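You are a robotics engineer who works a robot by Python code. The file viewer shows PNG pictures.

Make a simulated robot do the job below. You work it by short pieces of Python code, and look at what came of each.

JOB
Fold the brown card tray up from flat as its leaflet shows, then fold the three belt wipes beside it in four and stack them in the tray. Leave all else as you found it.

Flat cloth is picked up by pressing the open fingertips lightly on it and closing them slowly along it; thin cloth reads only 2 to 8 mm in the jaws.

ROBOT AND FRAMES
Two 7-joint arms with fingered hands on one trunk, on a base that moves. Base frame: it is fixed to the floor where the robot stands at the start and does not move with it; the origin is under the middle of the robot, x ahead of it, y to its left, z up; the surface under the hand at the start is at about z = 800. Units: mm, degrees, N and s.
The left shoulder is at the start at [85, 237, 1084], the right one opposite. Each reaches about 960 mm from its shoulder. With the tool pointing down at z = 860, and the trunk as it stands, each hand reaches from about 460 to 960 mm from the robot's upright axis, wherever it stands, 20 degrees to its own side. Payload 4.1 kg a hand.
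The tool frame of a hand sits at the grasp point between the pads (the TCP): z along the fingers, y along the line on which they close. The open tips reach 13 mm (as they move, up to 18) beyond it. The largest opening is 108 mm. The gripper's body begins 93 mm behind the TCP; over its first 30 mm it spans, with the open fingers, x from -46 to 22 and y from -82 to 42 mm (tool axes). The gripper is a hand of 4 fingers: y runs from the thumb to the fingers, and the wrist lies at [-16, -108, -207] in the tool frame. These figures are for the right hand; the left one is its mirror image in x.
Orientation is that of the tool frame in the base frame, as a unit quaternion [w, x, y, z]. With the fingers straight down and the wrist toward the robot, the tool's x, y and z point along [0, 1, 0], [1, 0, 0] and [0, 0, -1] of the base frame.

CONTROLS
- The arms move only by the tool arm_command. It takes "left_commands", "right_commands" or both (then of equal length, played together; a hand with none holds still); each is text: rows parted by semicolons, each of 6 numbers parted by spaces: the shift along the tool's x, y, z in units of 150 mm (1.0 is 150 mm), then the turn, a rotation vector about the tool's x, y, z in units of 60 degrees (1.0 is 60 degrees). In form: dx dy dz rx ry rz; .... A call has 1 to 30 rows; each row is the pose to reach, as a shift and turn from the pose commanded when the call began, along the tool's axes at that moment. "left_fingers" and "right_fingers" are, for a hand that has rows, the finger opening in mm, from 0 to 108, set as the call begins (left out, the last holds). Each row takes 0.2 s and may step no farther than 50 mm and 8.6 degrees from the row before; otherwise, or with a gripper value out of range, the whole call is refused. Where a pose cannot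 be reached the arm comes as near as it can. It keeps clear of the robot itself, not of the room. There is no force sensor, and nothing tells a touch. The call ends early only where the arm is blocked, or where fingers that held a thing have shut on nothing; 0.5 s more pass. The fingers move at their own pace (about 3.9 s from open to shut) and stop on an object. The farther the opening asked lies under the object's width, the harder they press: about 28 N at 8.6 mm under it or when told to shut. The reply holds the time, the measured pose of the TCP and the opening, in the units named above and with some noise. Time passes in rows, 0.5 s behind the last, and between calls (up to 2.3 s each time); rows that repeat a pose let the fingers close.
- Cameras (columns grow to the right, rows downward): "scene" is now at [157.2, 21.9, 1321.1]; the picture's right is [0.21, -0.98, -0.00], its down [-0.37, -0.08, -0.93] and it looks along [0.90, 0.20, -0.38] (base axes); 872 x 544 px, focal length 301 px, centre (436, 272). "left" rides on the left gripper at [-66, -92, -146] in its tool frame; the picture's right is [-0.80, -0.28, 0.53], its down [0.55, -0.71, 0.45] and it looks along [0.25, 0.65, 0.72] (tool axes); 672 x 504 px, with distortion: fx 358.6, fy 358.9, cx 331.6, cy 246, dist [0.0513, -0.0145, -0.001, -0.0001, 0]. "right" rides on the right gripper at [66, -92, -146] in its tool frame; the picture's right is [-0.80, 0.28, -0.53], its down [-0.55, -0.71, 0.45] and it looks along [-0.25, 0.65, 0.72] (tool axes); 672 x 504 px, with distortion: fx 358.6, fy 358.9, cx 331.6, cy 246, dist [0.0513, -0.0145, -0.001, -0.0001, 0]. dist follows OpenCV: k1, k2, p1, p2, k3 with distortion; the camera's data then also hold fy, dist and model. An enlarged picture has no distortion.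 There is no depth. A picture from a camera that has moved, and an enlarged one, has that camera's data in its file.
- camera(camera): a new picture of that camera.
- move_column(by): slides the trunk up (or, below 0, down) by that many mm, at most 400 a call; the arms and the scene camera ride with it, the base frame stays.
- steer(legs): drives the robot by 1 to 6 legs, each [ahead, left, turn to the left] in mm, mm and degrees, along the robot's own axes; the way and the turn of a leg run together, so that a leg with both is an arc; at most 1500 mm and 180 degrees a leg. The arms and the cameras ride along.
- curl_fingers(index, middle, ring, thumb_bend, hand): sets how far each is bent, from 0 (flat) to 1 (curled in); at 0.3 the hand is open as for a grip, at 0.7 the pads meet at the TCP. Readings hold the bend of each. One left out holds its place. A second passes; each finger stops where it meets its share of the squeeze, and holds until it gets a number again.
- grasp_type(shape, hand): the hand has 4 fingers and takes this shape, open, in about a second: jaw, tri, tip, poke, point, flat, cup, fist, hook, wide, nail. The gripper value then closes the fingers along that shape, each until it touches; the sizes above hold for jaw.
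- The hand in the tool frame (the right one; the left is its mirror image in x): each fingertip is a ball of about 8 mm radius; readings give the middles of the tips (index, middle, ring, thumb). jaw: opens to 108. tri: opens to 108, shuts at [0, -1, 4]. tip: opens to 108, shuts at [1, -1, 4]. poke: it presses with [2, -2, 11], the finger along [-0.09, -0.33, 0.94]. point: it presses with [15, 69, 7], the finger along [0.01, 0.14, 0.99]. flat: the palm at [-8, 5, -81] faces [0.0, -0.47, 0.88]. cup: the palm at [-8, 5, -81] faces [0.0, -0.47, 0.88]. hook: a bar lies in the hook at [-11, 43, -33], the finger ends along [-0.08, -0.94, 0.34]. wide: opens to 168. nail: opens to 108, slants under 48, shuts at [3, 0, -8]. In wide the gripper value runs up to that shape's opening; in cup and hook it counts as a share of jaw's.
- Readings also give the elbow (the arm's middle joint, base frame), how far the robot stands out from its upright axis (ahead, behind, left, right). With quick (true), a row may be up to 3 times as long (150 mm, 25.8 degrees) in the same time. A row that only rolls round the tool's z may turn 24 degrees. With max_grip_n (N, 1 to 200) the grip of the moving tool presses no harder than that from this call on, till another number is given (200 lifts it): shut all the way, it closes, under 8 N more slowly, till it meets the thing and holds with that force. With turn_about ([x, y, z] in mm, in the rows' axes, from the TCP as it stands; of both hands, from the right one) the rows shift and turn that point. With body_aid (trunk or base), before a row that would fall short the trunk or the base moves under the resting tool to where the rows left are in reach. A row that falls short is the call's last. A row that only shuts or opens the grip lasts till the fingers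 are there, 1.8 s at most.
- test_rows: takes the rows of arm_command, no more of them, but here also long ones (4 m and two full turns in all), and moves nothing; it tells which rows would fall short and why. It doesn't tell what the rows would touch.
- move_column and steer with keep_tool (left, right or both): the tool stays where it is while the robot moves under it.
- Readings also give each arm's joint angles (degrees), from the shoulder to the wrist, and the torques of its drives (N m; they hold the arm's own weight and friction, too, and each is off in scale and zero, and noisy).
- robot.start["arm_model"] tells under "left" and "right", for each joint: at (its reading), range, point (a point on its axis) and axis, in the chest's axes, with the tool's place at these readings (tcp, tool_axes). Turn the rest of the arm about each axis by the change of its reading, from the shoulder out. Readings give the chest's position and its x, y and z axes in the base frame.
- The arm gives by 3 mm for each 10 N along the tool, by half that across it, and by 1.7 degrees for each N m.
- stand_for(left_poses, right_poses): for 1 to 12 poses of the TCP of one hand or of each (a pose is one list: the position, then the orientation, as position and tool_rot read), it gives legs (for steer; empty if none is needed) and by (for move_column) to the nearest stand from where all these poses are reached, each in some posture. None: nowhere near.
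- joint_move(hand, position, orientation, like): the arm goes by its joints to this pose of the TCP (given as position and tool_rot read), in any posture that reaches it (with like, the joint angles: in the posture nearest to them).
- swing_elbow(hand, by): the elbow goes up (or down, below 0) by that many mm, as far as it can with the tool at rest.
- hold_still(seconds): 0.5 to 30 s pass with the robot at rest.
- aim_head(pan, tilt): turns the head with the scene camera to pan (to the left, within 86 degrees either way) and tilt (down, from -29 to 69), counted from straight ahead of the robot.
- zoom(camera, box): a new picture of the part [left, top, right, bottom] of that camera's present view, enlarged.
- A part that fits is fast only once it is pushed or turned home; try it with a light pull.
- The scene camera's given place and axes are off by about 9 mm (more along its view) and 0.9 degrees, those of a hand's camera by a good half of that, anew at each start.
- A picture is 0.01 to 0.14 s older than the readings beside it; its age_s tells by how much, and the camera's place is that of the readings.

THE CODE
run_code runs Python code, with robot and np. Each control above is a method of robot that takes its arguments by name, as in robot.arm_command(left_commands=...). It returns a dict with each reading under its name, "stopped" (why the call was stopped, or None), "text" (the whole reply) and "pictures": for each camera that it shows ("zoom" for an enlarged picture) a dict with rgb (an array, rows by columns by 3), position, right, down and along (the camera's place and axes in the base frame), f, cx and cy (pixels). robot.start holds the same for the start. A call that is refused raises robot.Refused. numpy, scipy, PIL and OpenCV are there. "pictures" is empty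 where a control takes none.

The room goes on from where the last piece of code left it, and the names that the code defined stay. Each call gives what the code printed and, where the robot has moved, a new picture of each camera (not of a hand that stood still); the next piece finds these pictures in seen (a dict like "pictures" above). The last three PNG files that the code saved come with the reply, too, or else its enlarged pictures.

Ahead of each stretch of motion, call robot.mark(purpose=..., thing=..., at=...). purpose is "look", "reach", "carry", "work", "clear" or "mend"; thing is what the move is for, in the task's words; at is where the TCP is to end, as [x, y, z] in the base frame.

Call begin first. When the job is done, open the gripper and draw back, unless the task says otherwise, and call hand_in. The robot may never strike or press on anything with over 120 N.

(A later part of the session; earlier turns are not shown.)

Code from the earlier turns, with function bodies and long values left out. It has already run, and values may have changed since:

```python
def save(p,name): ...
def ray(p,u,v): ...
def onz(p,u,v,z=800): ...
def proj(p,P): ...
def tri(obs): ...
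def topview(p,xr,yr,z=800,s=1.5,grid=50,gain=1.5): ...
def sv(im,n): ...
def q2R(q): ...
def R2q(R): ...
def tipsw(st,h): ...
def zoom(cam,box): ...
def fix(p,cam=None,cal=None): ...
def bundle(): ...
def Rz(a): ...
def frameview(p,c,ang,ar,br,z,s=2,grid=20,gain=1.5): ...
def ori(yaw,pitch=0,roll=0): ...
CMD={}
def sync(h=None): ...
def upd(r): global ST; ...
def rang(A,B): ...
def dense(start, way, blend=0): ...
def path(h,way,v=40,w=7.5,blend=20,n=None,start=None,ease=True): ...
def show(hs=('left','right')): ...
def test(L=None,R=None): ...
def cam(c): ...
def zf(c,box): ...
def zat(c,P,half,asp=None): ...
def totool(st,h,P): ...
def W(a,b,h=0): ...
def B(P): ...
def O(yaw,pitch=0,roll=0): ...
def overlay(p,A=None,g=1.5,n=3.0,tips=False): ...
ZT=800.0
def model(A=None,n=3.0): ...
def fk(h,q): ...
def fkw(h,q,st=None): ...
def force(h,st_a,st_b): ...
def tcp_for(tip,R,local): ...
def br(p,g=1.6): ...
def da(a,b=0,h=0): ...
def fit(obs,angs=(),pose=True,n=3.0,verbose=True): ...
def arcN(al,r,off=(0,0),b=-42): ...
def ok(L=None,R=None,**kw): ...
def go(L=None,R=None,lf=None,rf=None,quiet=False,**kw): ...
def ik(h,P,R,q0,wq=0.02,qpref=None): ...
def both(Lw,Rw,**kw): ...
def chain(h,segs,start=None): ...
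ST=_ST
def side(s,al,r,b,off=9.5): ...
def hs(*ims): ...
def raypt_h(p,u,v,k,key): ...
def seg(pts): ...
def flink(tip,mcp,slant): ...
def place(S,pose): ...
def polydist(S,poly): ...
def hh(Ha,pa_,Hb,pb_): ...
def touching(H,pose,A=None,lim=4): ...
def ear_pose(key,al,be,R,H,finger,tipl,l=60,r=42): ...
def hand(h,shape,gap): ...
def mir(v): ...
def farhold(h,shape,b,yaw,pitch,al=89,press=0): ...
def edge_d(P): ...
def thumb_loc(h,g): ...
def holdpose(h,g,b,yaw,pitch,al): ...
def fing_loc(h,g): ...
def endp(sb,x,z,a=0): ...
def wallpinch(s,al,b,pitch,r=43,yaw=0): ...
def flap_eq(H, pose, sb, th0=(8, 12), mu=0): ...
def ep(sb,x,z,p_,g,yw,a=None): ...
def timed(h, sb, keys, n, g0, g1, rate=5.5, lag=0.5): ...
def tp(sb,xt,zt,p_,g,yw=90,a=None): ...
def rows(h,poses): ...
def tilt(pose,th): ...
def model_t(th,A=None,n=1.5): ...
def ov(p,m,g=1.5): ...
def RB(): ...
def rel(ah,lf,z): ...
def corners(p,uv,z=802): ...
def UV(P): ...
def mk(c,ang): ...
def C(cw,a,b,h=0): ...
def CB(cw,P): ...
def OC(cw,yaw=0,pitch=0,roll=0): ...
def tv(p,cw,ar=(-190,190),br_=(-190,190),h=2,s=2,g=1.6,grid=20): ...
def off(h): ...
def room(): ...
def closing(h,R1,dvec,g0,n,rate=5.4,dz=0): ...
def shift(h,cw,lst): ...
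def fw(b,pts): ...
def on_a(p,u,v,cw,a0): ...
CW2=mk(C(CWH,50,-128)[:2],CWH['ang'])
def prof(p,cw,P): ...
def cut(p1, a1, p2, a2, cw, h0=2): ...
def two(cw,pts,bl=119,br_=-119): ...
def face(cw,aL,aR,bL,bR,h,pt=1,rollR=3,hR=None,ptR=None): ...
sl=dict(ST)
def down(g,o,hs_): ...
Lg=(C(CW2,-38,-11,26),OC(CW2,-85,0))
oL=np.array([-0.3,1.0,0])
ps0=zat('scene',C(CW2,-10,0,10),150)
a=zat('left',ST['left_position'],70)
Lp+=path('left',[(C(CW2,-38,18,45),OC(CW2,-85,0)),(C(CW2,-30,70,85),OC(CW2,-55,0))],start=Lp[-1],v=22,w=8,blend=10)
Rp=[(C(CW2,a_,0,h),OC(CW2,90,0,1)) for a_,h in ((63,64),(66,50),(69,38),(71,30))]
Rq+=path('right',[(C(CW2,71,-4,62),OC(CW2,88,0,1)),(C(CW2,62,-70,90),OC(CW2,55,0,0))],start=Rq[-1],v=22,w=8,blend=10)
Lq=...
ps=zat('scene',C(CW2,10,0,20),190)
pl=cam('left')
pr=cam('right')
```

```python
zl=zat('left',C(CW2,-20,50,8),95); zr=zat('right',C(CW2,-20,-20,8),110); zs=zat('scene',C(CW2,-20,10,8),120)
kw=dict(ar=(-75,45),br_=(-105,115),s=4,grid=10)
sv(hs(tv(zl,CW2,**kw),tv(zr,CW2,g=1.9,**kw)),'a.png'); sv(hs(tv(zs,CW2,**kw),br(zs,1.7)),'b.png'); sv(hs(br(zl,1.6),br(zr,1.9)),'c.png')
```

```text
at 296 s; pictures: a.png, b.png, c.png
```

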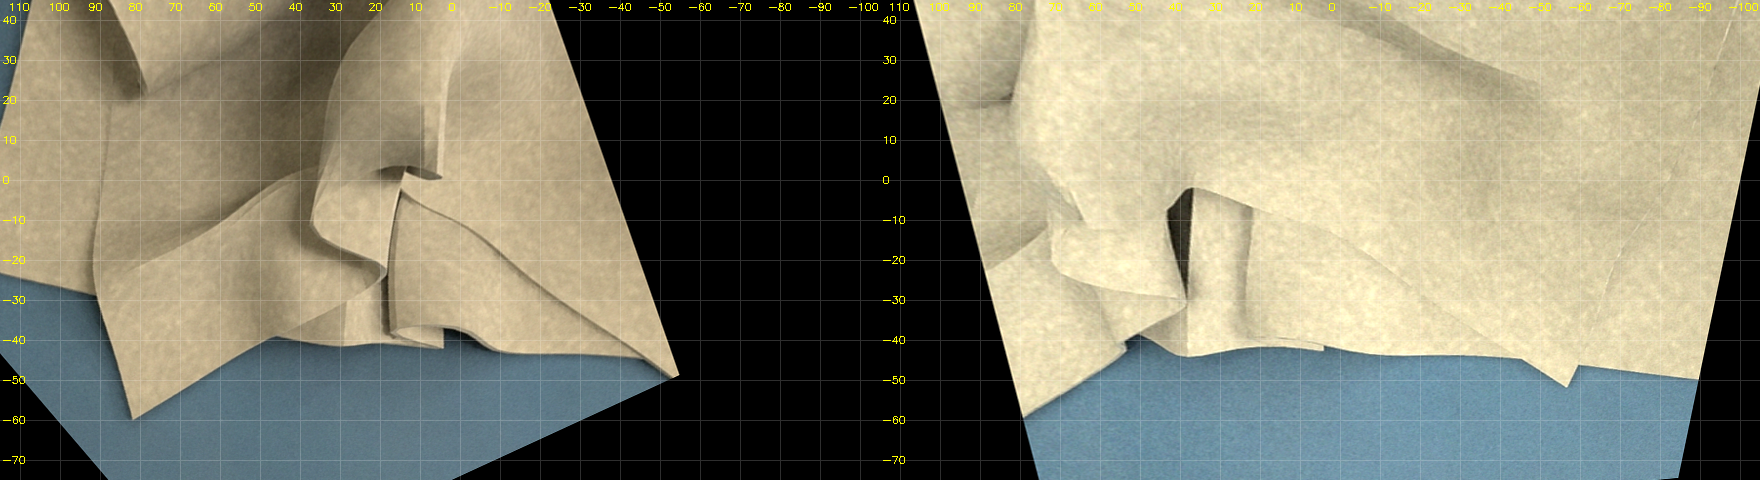

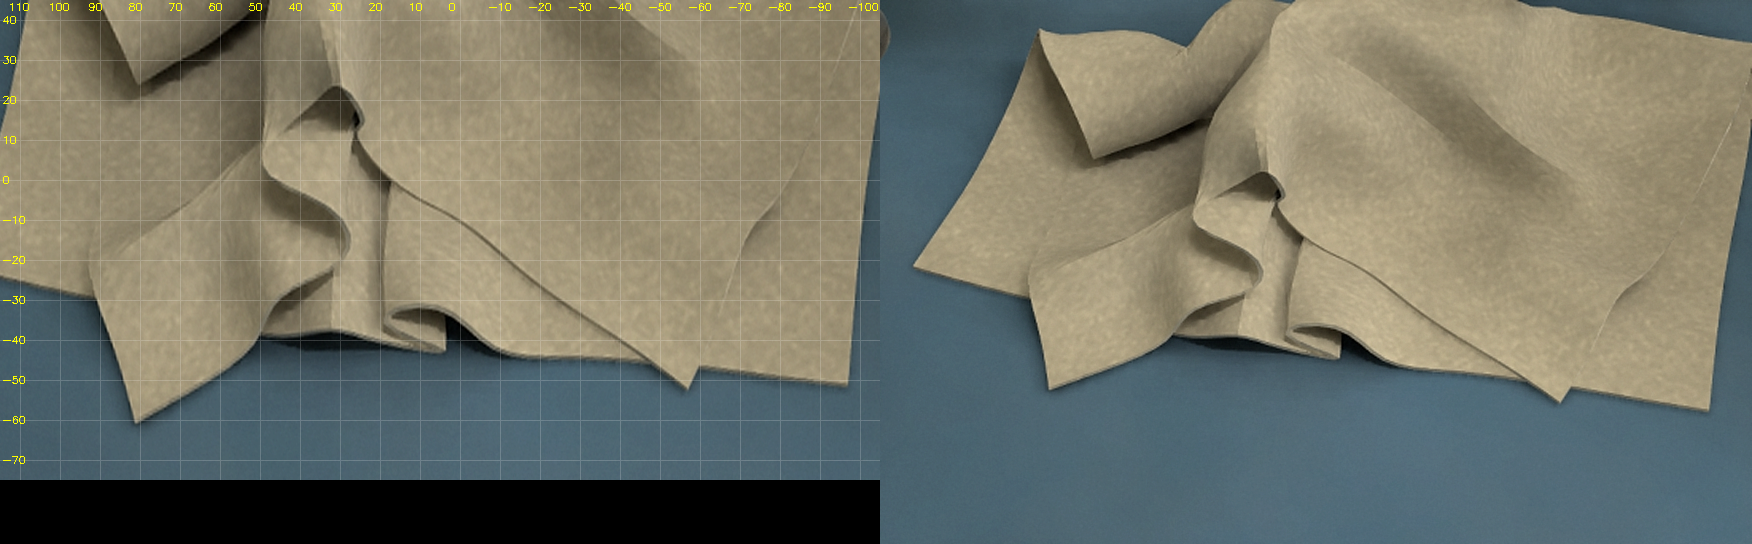

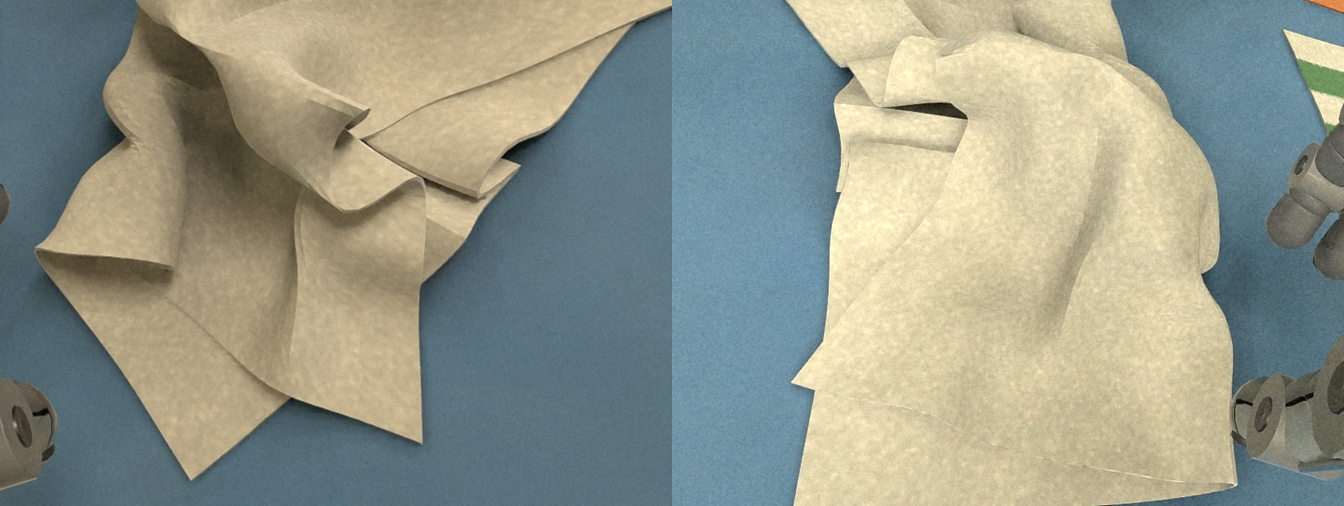

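```python
def pinch_pose(cw,h,thumb,yaw,gap,z,pt=1,roll=0):
    R=OC(cw,yaw,pt,roll); loc=np.array(thumb_loc(h,gap)); P=C(cw,thumb[0],thumb[1],0)-R@loc; P[2]=ZT+z; return (P,R)
Lg=pinch_pose(CW2,'left',(-50,78),-24,30,30); Rg=pinch_pose(CW2,'right',(-42,-56),22,30,30)
print(CB(CW2,Lg[0]),CB(CW2,Rg[0]),hh(hand('left','jaw',30),Lg,hand('right','jaw',30),Rg))
Lp,Rp=both([(Lg[0]+[0,0,25],Lg[1]),Lg],[(Rg[0]+[0,0,28],Rg[1]),Rg],v=25,w=8,blend=12)
print([round(hh(hand('left','jaw',34),l,hand('right','jaw',34),r_)) for l,r_ in zip(Lp,Rp)],ok(Lp,Rp))
```

```text
[[-29.84785097  67.56817014  30.        ]] [[-21.4960615  -46.27782479  30.        ]] 17.515428982516568
[104, 90, 76, 55, 25, 18, 18] (True, ['every row is in reach'])
at 296 s; pictures: scene
```

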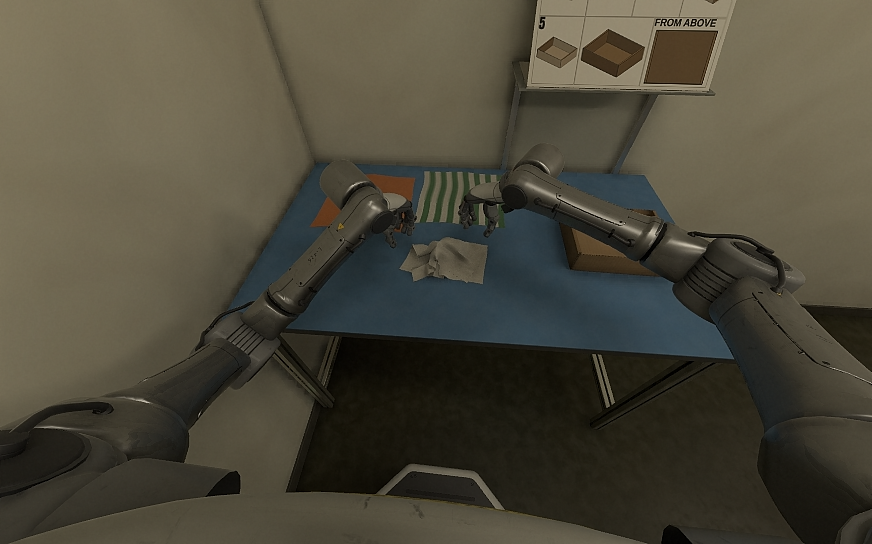

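```python
robot.mark(purpose='mend',thing='white belt wipe, two upper corners',at=[*Lg[0][:2].round().tolist(),811])
go(Lp,Rp,lf=30,rf=30,quiet=True)
sl=dict(ST); sr=dict(ST); oL,oR=off('left'),off('right')
go(down(Lg,oL,(22,16,12.3,10.8)),down(Rg,oR,(23,17,13.5,12)),quiet=True)
print(force('left',sl,ST),force('right',sr,ST))
print(CB(CW2,tipsw(ST,'left')).round(1),CB(CW2,tipsw(ST,'right')).round(1))
a0=zat('left',ST['left_position'],60); b0=zat('right',ST['right_position'],60)
Lp=closing('left',Lg[1],-Lg[1][:,1]*[9,9,0],30,8); Rp=closing('right',Rg[1],-Rg[1][:,1]*[9,9,0],30,8)
try: go(Lp,Rp,lf=0,rf=0)
except RuntimeError as e: print(e); sync()
print(CB(CW2,tipsw(ST,'left')).round(1),CB(CW2,tipsw(ST,'right')).round(1))
a=zat('left',ST['left_position'],60); b=zat('right',ST['right_position'],60)
sv(hs(br(a0,1.6),br(b0,1.9)),'a.png'); sv(hs(br(a,1.6),br(b,1.9)),'b.png')
```

```text
TEXT: ["left joints allow a turn about the tool's z of: [210.0, -30.0]", "right joints allow a turn about the tool's z of: [40.0, -210.0]"]
TEXT: ["left joints allow a turn about the tool's z of: [210.0, -30.0]", "right joints allow a turn about the tool's z of: [40.0, -210.0]"]
[1.6 1.1 4.9] [ 1.  -0.7  3.6]
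[[-12.7  50.1  10. ]
 [ -5.4  68.3  11.3]
 [  3.3  83.8  14.2]
 [-50.5  78.1  10.5]] [[ -2.2 -29.8  10.8]
 [  2.4 -46.3  10.8]
 [ 10.2 -62.5  15.5]
 [-42.3 -55.6  11.1]]
TEXT: ["left joints allow a turn about the tool's z of: [210.0, -30.0]", "right joints allow a turn about the tool's z of: [40.0, -210.0]"]
left pos [466.3 368.3 813.3] err [ 1.5 -0.8  2.1] aerr 0.2 gap 3.7 q [25.2, 20.5, -34.1, 108.9, 18.0, -79.2, 24.3] elb [77.0, 553.0, 892.0]
   tips [[-8.8, 16.1, 2.0], [10.3, 9.1, 3.6], [28.2, 8.4, 0.9], [-3.6, 6.4, -0.3]] tq [13.52, 2.88, 4.4, 6.08, -0.54, -0.09, -0.05]
right pos [493.1 251.5 814.4] err [ 0.7 -0.9  1.7] aerr 0.2 gap 0.0 q [44.5, 30.2, -62.7, 104.8, 22.3, -71.0, 55.8] elb [281.0, -136.0, 984.0]
   tips [[4.9, 2.8, 4.6], [-10.4, -2.9, 1.2], [-26.7, 1.0, -0.1], [2.6, -5.2, 2.0]] tq [15.76, 4.75, 7.98, 2.73, -1.73, -0.11, 0.17]
[[-25.9  55.9  11.6]
 [-24.4  76.2   9.9]
 [-17.8  92.9  12.6]
 [-32.6  64.7  13.7]] [[-28.2 -43.4   9.9]
 [-27.8 -59.7  13.1]
 [-18.1 -73.4  14.5]
 [-34.8 -48.5  12.3]]
at 302 s; pictures: scene, right, left, a.png, b.png
```

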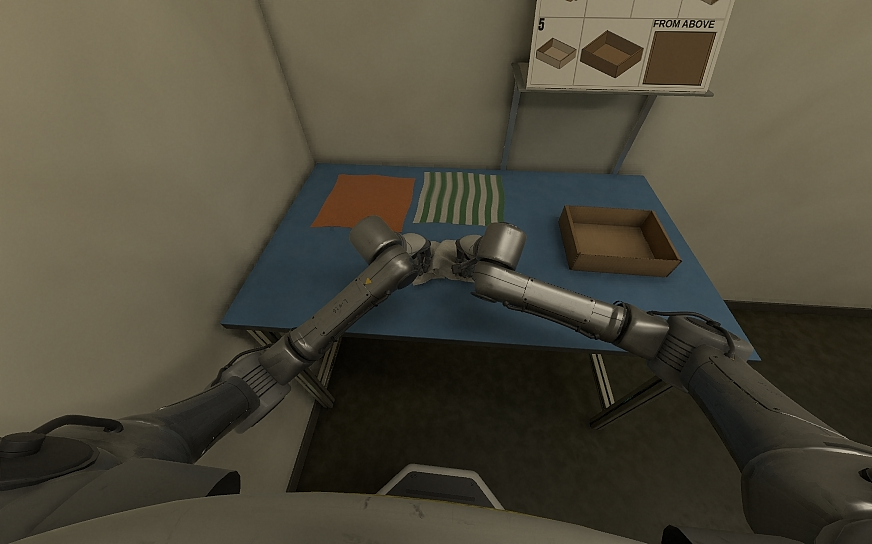

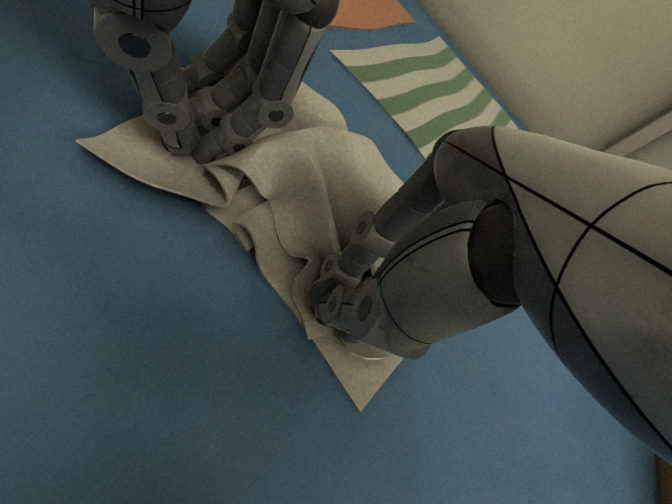

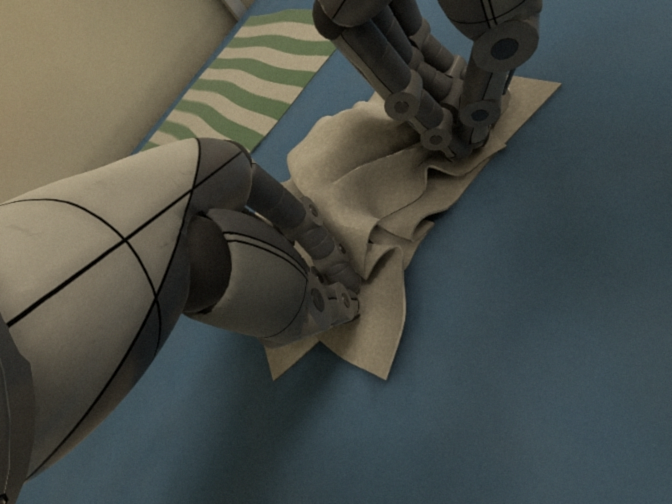

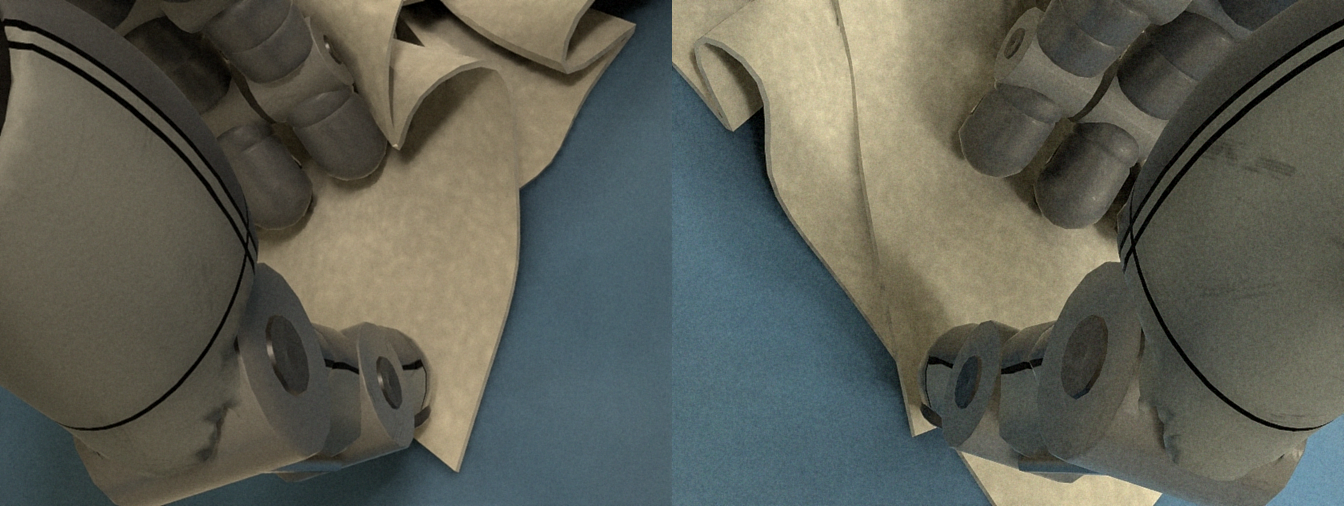

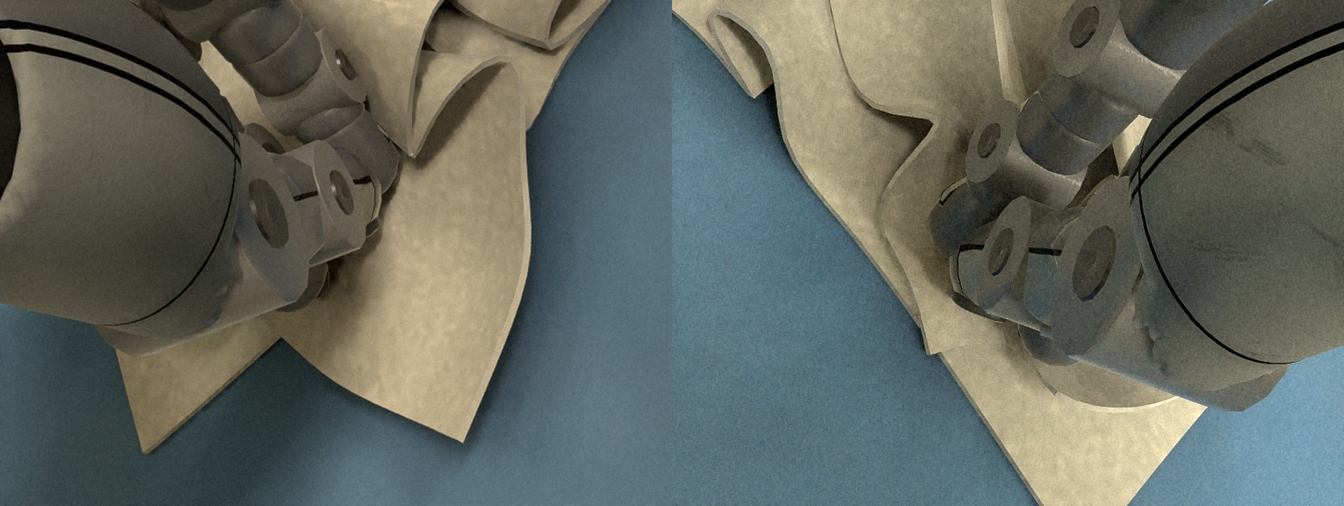

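```python
Rp=shift('right',CW2,[(0,0,3),(0,-1,9),(-1,-3,18),(-2,-7,28),(-3,-11,37),(-4,-14,43),(-4,-15,45)])
Lp=shift('left',CW2,[(0,0,3),(0,0,8),(-1,2,17),(-3,5,26),(-6,8,32),(-9,11,35),(-10,12,36)])
try: go(Lp,Rp,lf=50)
except RuntimeError as e: print(e); sync()
zl=zat('left',C(CW2,-40,60,8),110); zr=zat('right',ST['right_position'],110)
sv(hs(br(zl,1.6),br(zr,1.9)),'a.png')
kw=dict(ar=(-105,35),br_=(-75,135),s=4,grid=10)
sv(hs(tv(zl,CW2,**kw),tv(cam('right'),CW2,g=1.9,**kw)),'b.png')
```

```text
TEXT: ["left joints allow a turn about the tool's z of: [220.0, -50.0]", "right joints allow a turn about the tool's z of: [60.0, -220.0]"]
left pos [452.9 378.7 847.4] err [-0.1 -0.6  0.2] aerr 0.1 gap 48.8 q [25.8, 22.2, -32.1, 114.8, 20.3, -85.0, 24.9] elb [79.0, 565.0, 898.0]
   tips [[-8.3, 32.5, 4.2], [9.9, 32.0, 4.1], [28.0, 32.5, 1.0], [3.1, -33.6, 2.7]] tq [17.23, 2.86, 5.51, 7.21, -1.03, 0.74, 0.1]
right pos [491.3 235.6 857.8] err [ 0.5 -1.4  0.1] aerr 0.1 gap 0.0 q [46.6, 33.9, -60.5, 111.1, 26.3, -75.2, 56.2] elb [291.0, -154.0, 1005.0]
   tips [[11.1, 6.2, 4.9], [-11.3, -1.9, 0.9], [-27.0, 3.8, 0.0], [1.4, -1.6, 0.1]] tq [19.33, 4.59, 10.19, 3.81, -2.32, 0.26, 0.21]
at 304 s; pictures: scene, right, left, a.png, b.png
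```

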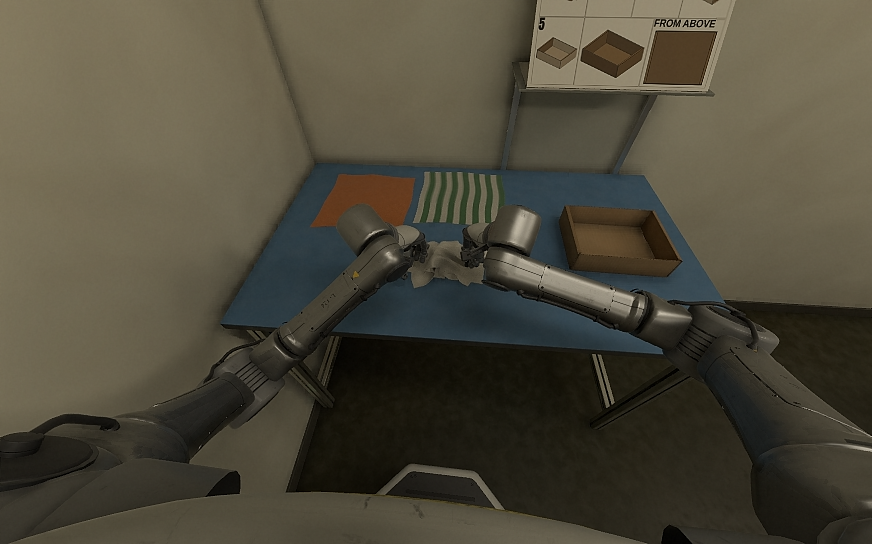

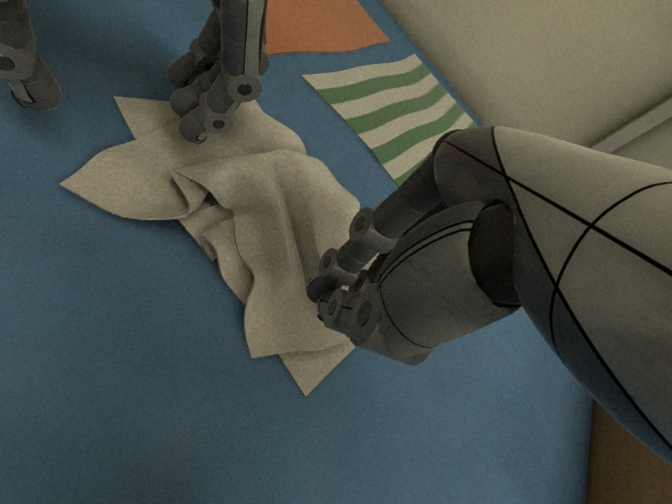

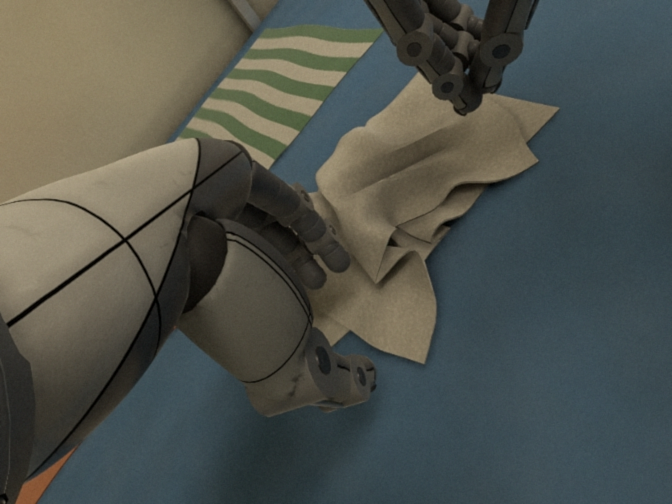

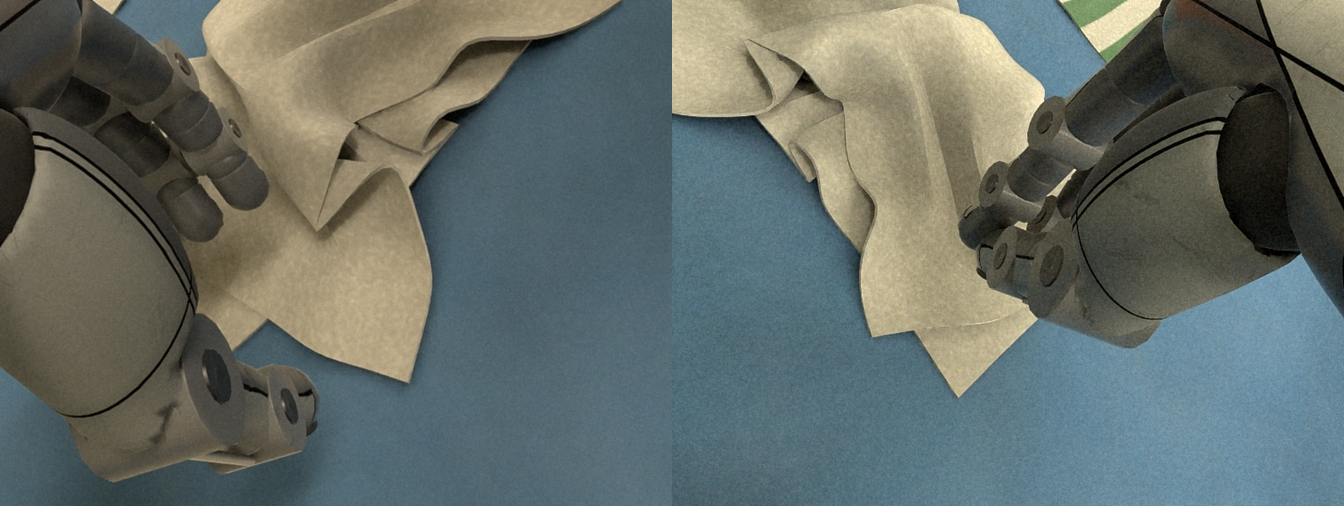

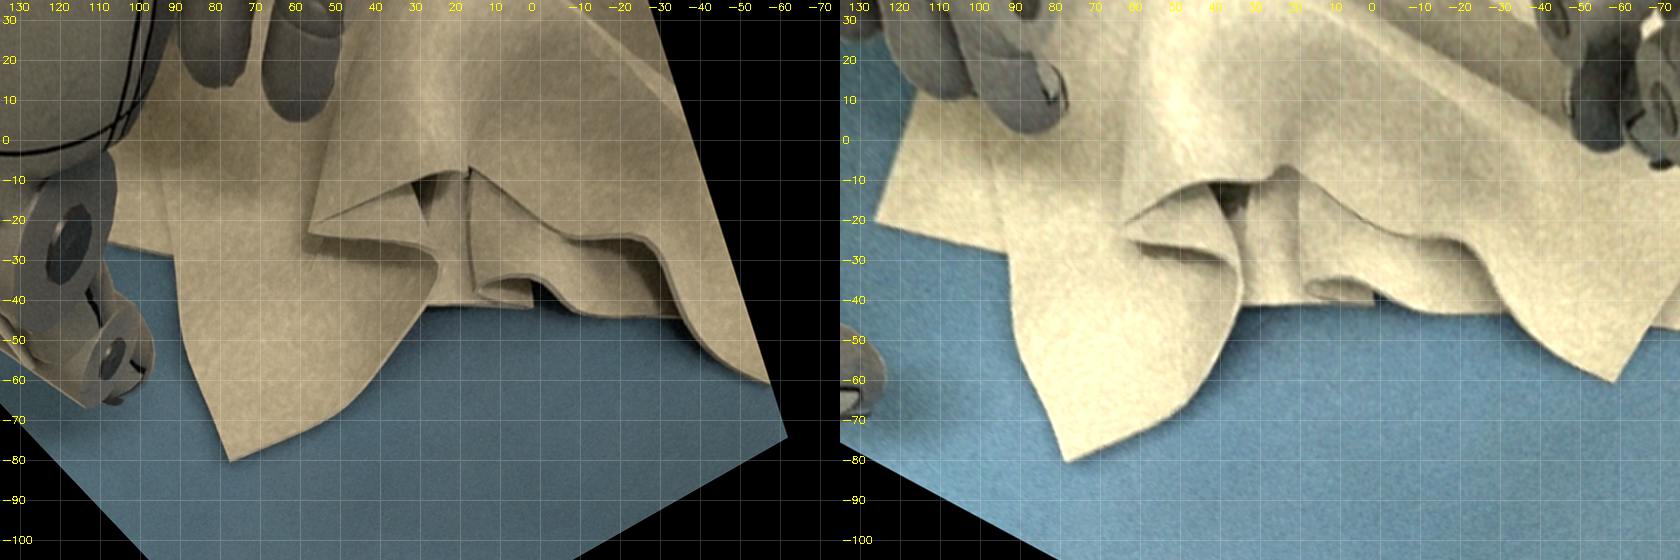

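```python
def tdrag(h,g,dist,n,pt_add=0,rate=4.8):
    P,R=CMD[h]; d=R[:,1]*[1,1,0]; d/=np.linalg.norm(d)
    return closing(h,R,d*dist,g,n,rate=rate)
Rg=pinch_pose(CW2,'right',(-49,-55),43,48,32,pt=3.5)
print(CB(CW2,Rg[0]),hh(hand('left','jaw',50),CMD['left'],hand('right','jaw',48),Rg))
Rp=path('right',[(Rg[0]+[0,0,20],Rg[1]),Rg],v=10,w=4,blend=8,n=8)
robot.mark(purpose='mend',thing='white belt wipe, upper right corner',at=[*Rg[0][:2].round().tolist(),812])
go(R=Rp,rf=48,quiet=True); sr=dict(ST); oR=off('right')
go(R=down(Rg,oR,(24,17,13,11.3)),quiet=True)
print(force('right',sr,ST),CB(CW2,tipsw(ST,'right')).round(1))
b0=zat('right',ST['right_position'],70)
try: go(R=tdrag('right',48,24,11),rf=0)
except RuntimeError as e: print(e); sync('right')
print(CB(CW2,tipsw(ST,'right')).round(1))
b=zat('right',ST['right_position'],70); a=zat('left',ST['right_position'],70)
sv(hs(br(b0,1.9),br(b,1.9)),'a.png'); sv(br(a,1.7),'b.png')
```

```text
[[-27.83507937 -31.52603049  32.        ]] 34.29742293603205
TEXT: ["right joints allow a turn about the tool's z of: [60.0, -200.0]"]
TEXT: ["right joints allow a turn about the tool's z of: [70.0, -190.0]"]
[ 2.3 -0.9  6.5] [[-10.9  -2.8  12.7]
 [  1.5 -16.8  12.1]
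 [ 14.1 -28.9  17.5]
 [-49.3 -54.3  10.5]]
TEXT: ["right joints allow a turn about the tool's z of: [60.0, -130.0]"]
right pos [506.5 287.9 813. ] err [ 0.9 -1.4  1.2] aerr 0.1 gap 0.0 q [48.8, 30.5, -64.4, 99.0, 34.5, -55.5, 35.1] elb [299.0, -128.0, 1005.0]
   tips [[8.7, -2.9, 3.3], [-10.0, -8.1, 0.1], [-27.3, 0.2, 0.7], [2.3, -6.7, -1.3]] tq [17.83, 4.4, 9.09, 3.85, -1.61, 0.47, 0.24]
[[-17.9 -10.7   9.5]
 [ -9.1 -28.   12.4]
 [  8.7 -35.   12.4]
 [-16.6 -18.1  13.9]]
at 311 s; pictures: scene, right, a.png, b.png
```

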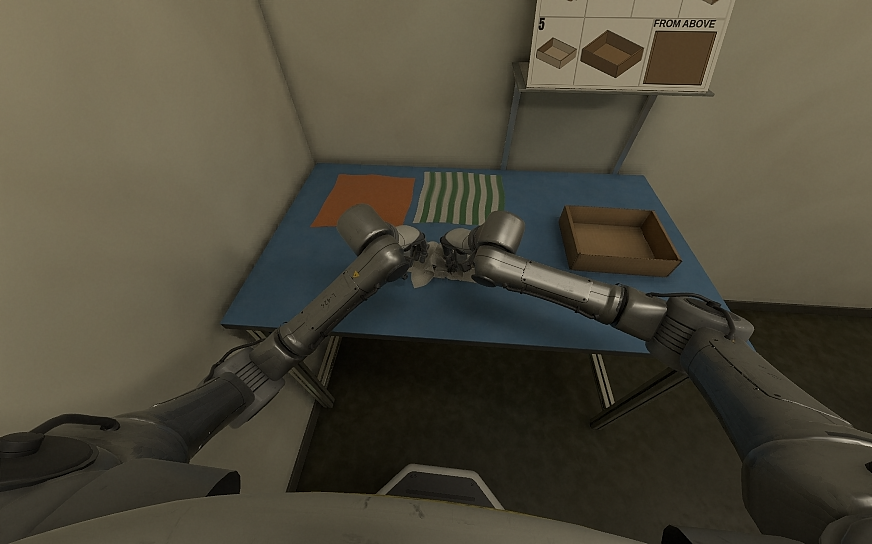

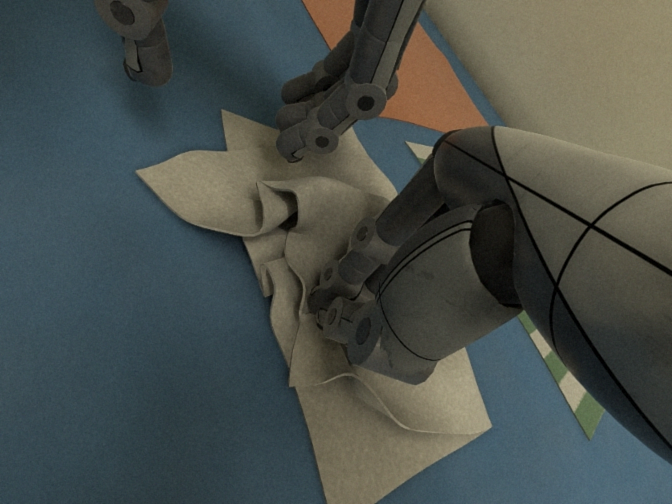

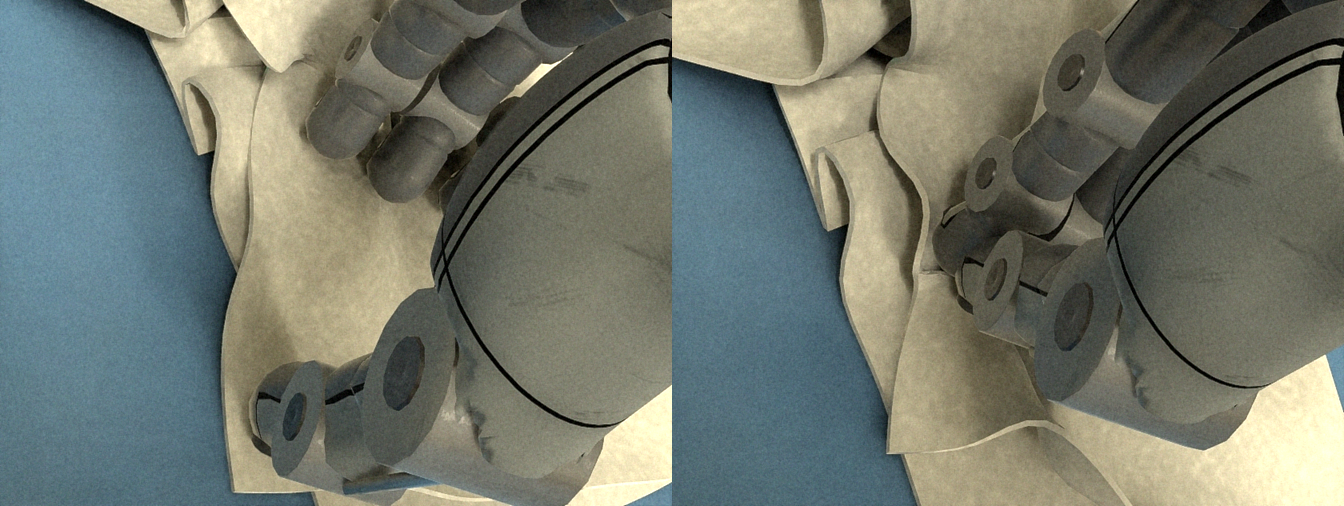

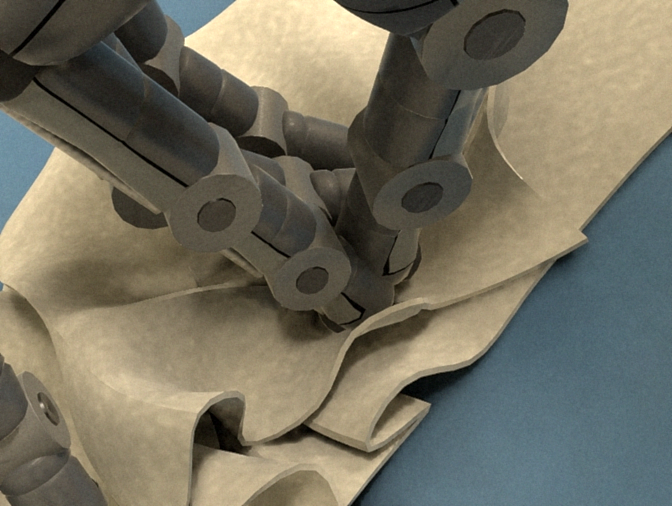

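```python
Lg=pinch_pose(CW2,'left',(-71,74),3,64,30,pt=1.5)
Rq=(C(CW2,-5,-95,62),OC(CW2,12,1))
Rp=[(CMD['right'][0]+[0,0,d],CMD['right'][1]) for d in (2,6,13)]
Rp+=path('right',[(C(CW2,-14,-30,48),OC(CW2,40,2)),Rq],start=Rp[-1],v=18,w=6,blend=10)
Lp=[CMD['left']]*3+path('left',[(Lg[0]+[0,0,16],Lg[1]),Lg],v=10,w=5,blend=6,n=len(Rp)-2)
n=max(len(Lp),len(Rp))
print([round(hh(hand('left','jaw',60),Lp[min(i,len(Lp)-1)],hand('right','jaw',40),Rp[min(i,len(Rp)-1)])) for i in range(n)])
robot.mark(purpose='mend',thing='white belt wipe, upper left corner',at=[*Lg[0][:2].round().tolist(),811])
go(Lp,Rp,lf=64,rf=70,quiet=True); sl=dict(ST); oL=off('left')
go(L=down(Lg,oL,(22,15.5,11.5,9.5)),quiet=True)
print(force('left',sl,ST),CB(CW2,tipsw(ST,'left')).round(1))
a0=zat('left',ST['left_position'],80)
try: go(L=tdrag('left',64,30,14),lf=0)
except RuntimeError as e: print(e); sync('left')
print(CB(CW2,tipsw(ST,'left')).round(1))
a=zat('left',ST['left_position'],80); b=zat('right',ST['left_position'],80)
sv(hs(br(a0,1.6),br(a,1.6)),'a.png'); sv(hs(br(b,1.9),tv(cam('right'),CW2,ar=(-100,130),br_=(-140,140),g=1.9)),'b.png')
```

```text
[23, 23, 23, 26, 35, 33, 22, 13, 4, 1, 6, 8]
TEXT: ["left joints allow a turn about the tool's z of: [240.0, -30.0]", "right joints allow a turn about the tool's z of: [40.0, -220.0]"]
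TEXT: ["left joints allow a turn about the tool's z of: [240.0, -30.0]"]
[-0.8  2.5  8.5] [[ 10.1  66.4  10.6]
 [  7.2  84.5  10.2]
 [  7.8 102.1  13.2]
 [-70.9  72.7  10.3]]
TEXT: ["left joints allow a turn about the tool's z of: [230.0, -30.0]"]
left pos [502.  377.8 812. ] err [0.8 0.2 2.6] aerr 0.3 gap 5.3 q [27.9, 12.0, -33.6, 99.0, -1.3, -86.0, 45.4] elb [100.0, 499.0, 888.0]
   tips [[-9.3, 4.8, 2.5], [10.1, -4.6, 0.2], [28.0, 3.4, 1.0], [-2.8, -0.7, -3.2]] tq [14.61, -0.93, 2.66, 6.86, 0.16, 0.27, 0.0]
[[  5.1  65.3   9.6]
 [ -5.4  84.1  11.7]
 [  1.6 102.4  11.1]
 [ -0.9  71.5  15.2]]
at 319 s; pictures: scene, right, left, a.png, b.png
```

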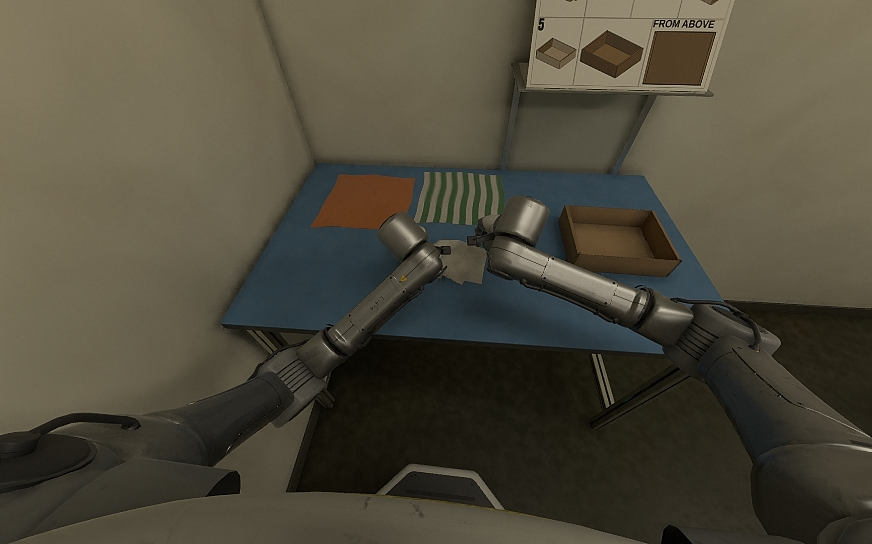

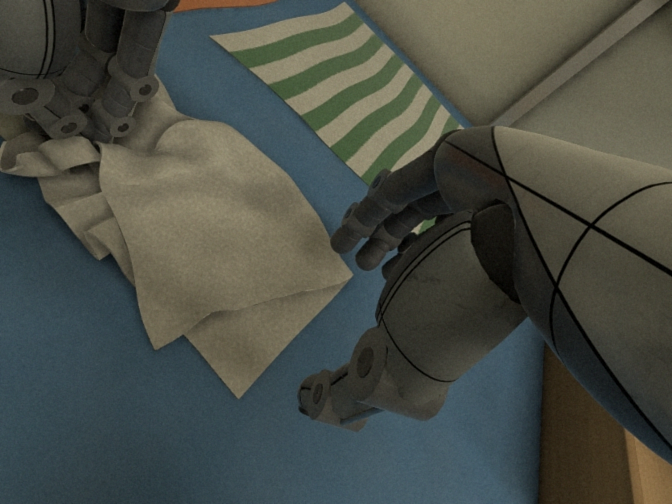

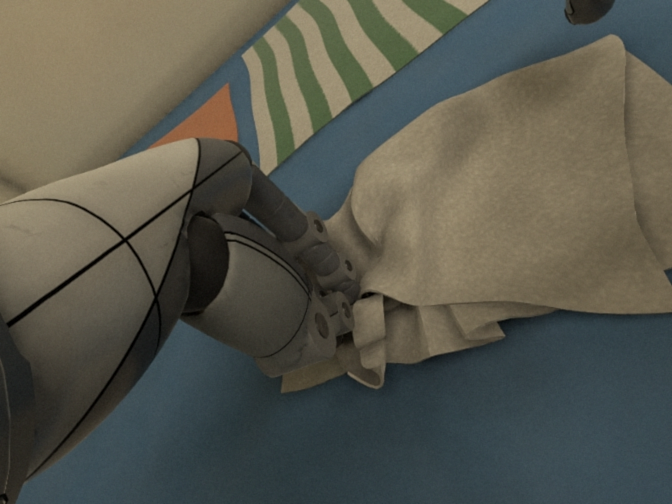

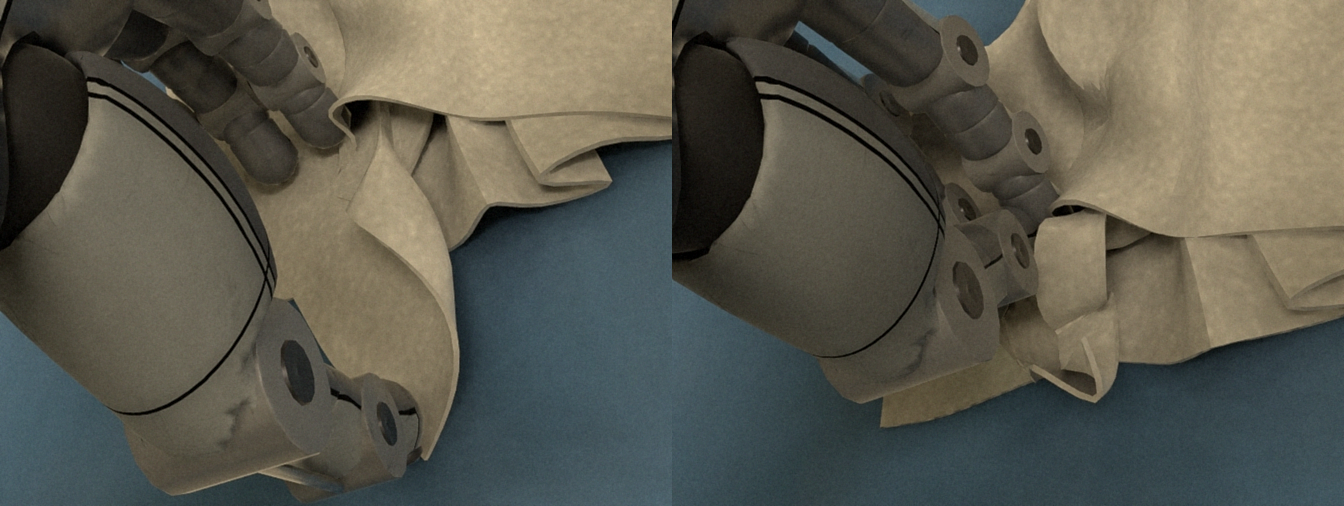

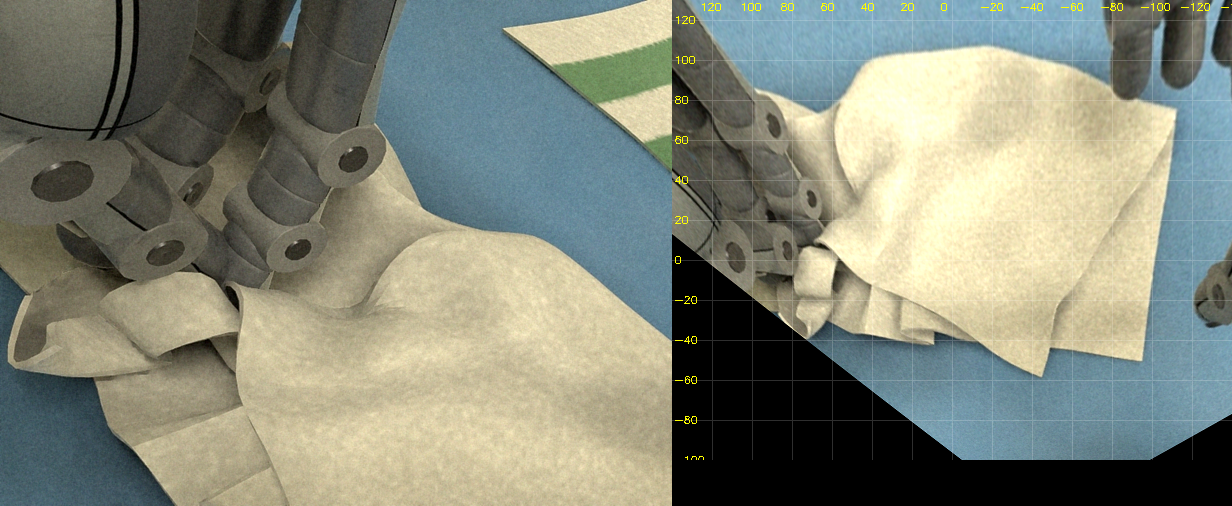

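```python
Lp=shift('left',CW2,[(0,0,3),(0,1,8),(-2,4,17),(-5,10,27),(-9,18,36),(-11,23,41)])
try: go(L=Lp)
except RuntimeError as e: print(e); sync('left')
a=zat('left',ST['left_position'],110); b=zat('right',ST['left_position'],110)
sv(hs(br(a,1.6),br(b,1.9)),'a.png')
```

```text
TEXT: ["left joints allow a turn about the tool's z of: [240.0, -30.0]"]
left pos [486.9 398.4 850. ] err [ 0.2 -0.1 -0.4] aerr 0.3 gap 0.0 q [28.3, 14.5, -31.3, 106.3, 1.6, -92.3, 43.6] elb [101.0, 516.0, 893.0]
   tips [[-10.2, 6.5, 4.9], [10.8, -6.6, -0.9], [28.5, 4.1, 0.2], [-3.1, -0.1, -2.0]] tq [17.67, 0.73, 5.05, 7.57, -1.12, 0.64, 0.05]
at 321 s; pictures: scene, left, a.png
```

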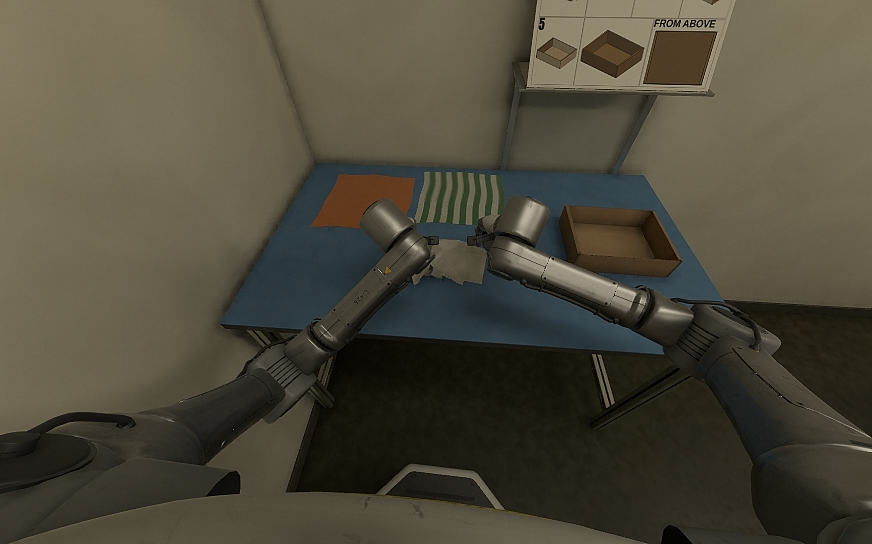

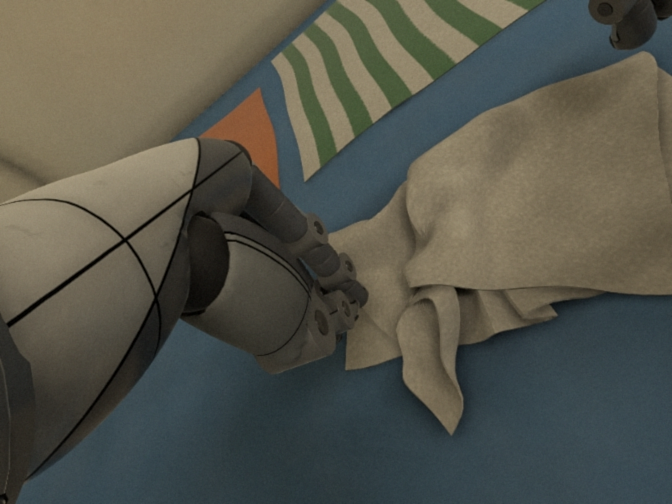

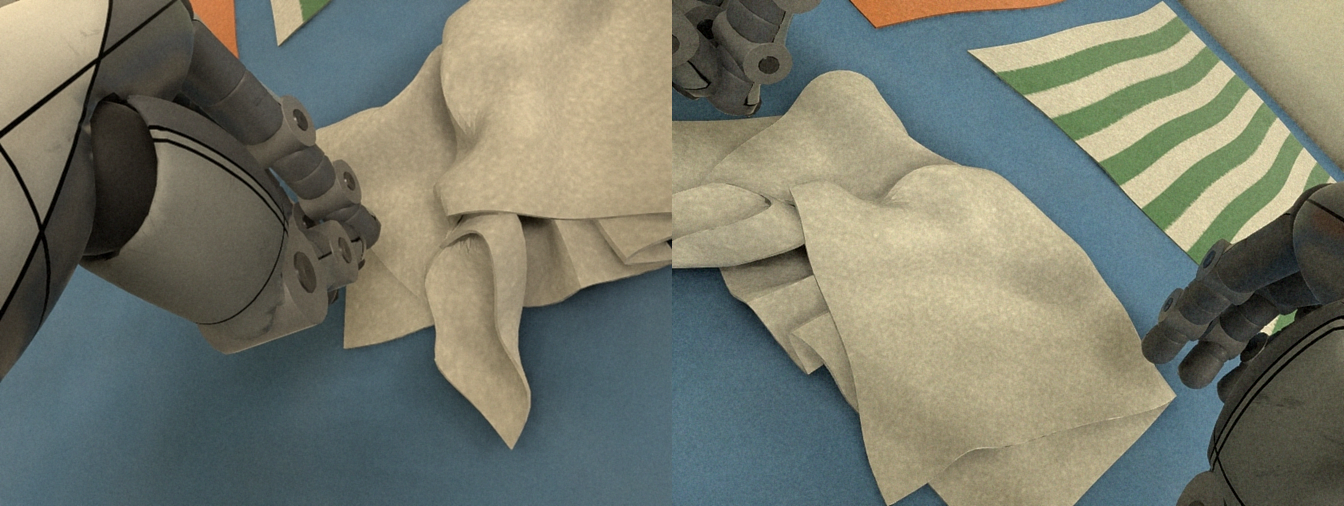

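```python
pl=cam('left'); pr=cam('right'); ps=zat('scene',C(CW2,20,0,10),190)
kw=dict(ar=(-100,140),br_=(-140,160),s=2.5)
sv(hs(tv(pl,CW2,**kw),tv(pr,CW2,g=1.9,**kw)),'a.png'); sv(br(ps,1.7),'b.png')
z=zat('right',C(CW2,60,90,10),90); z2=zat('right',C(CW2,60,-95,10),70); sv(hs(br(z,1.9),br(z2,1.9)),'c.png')
```

```text
at 321 s; pictures: a.png, b.png, c.png
```

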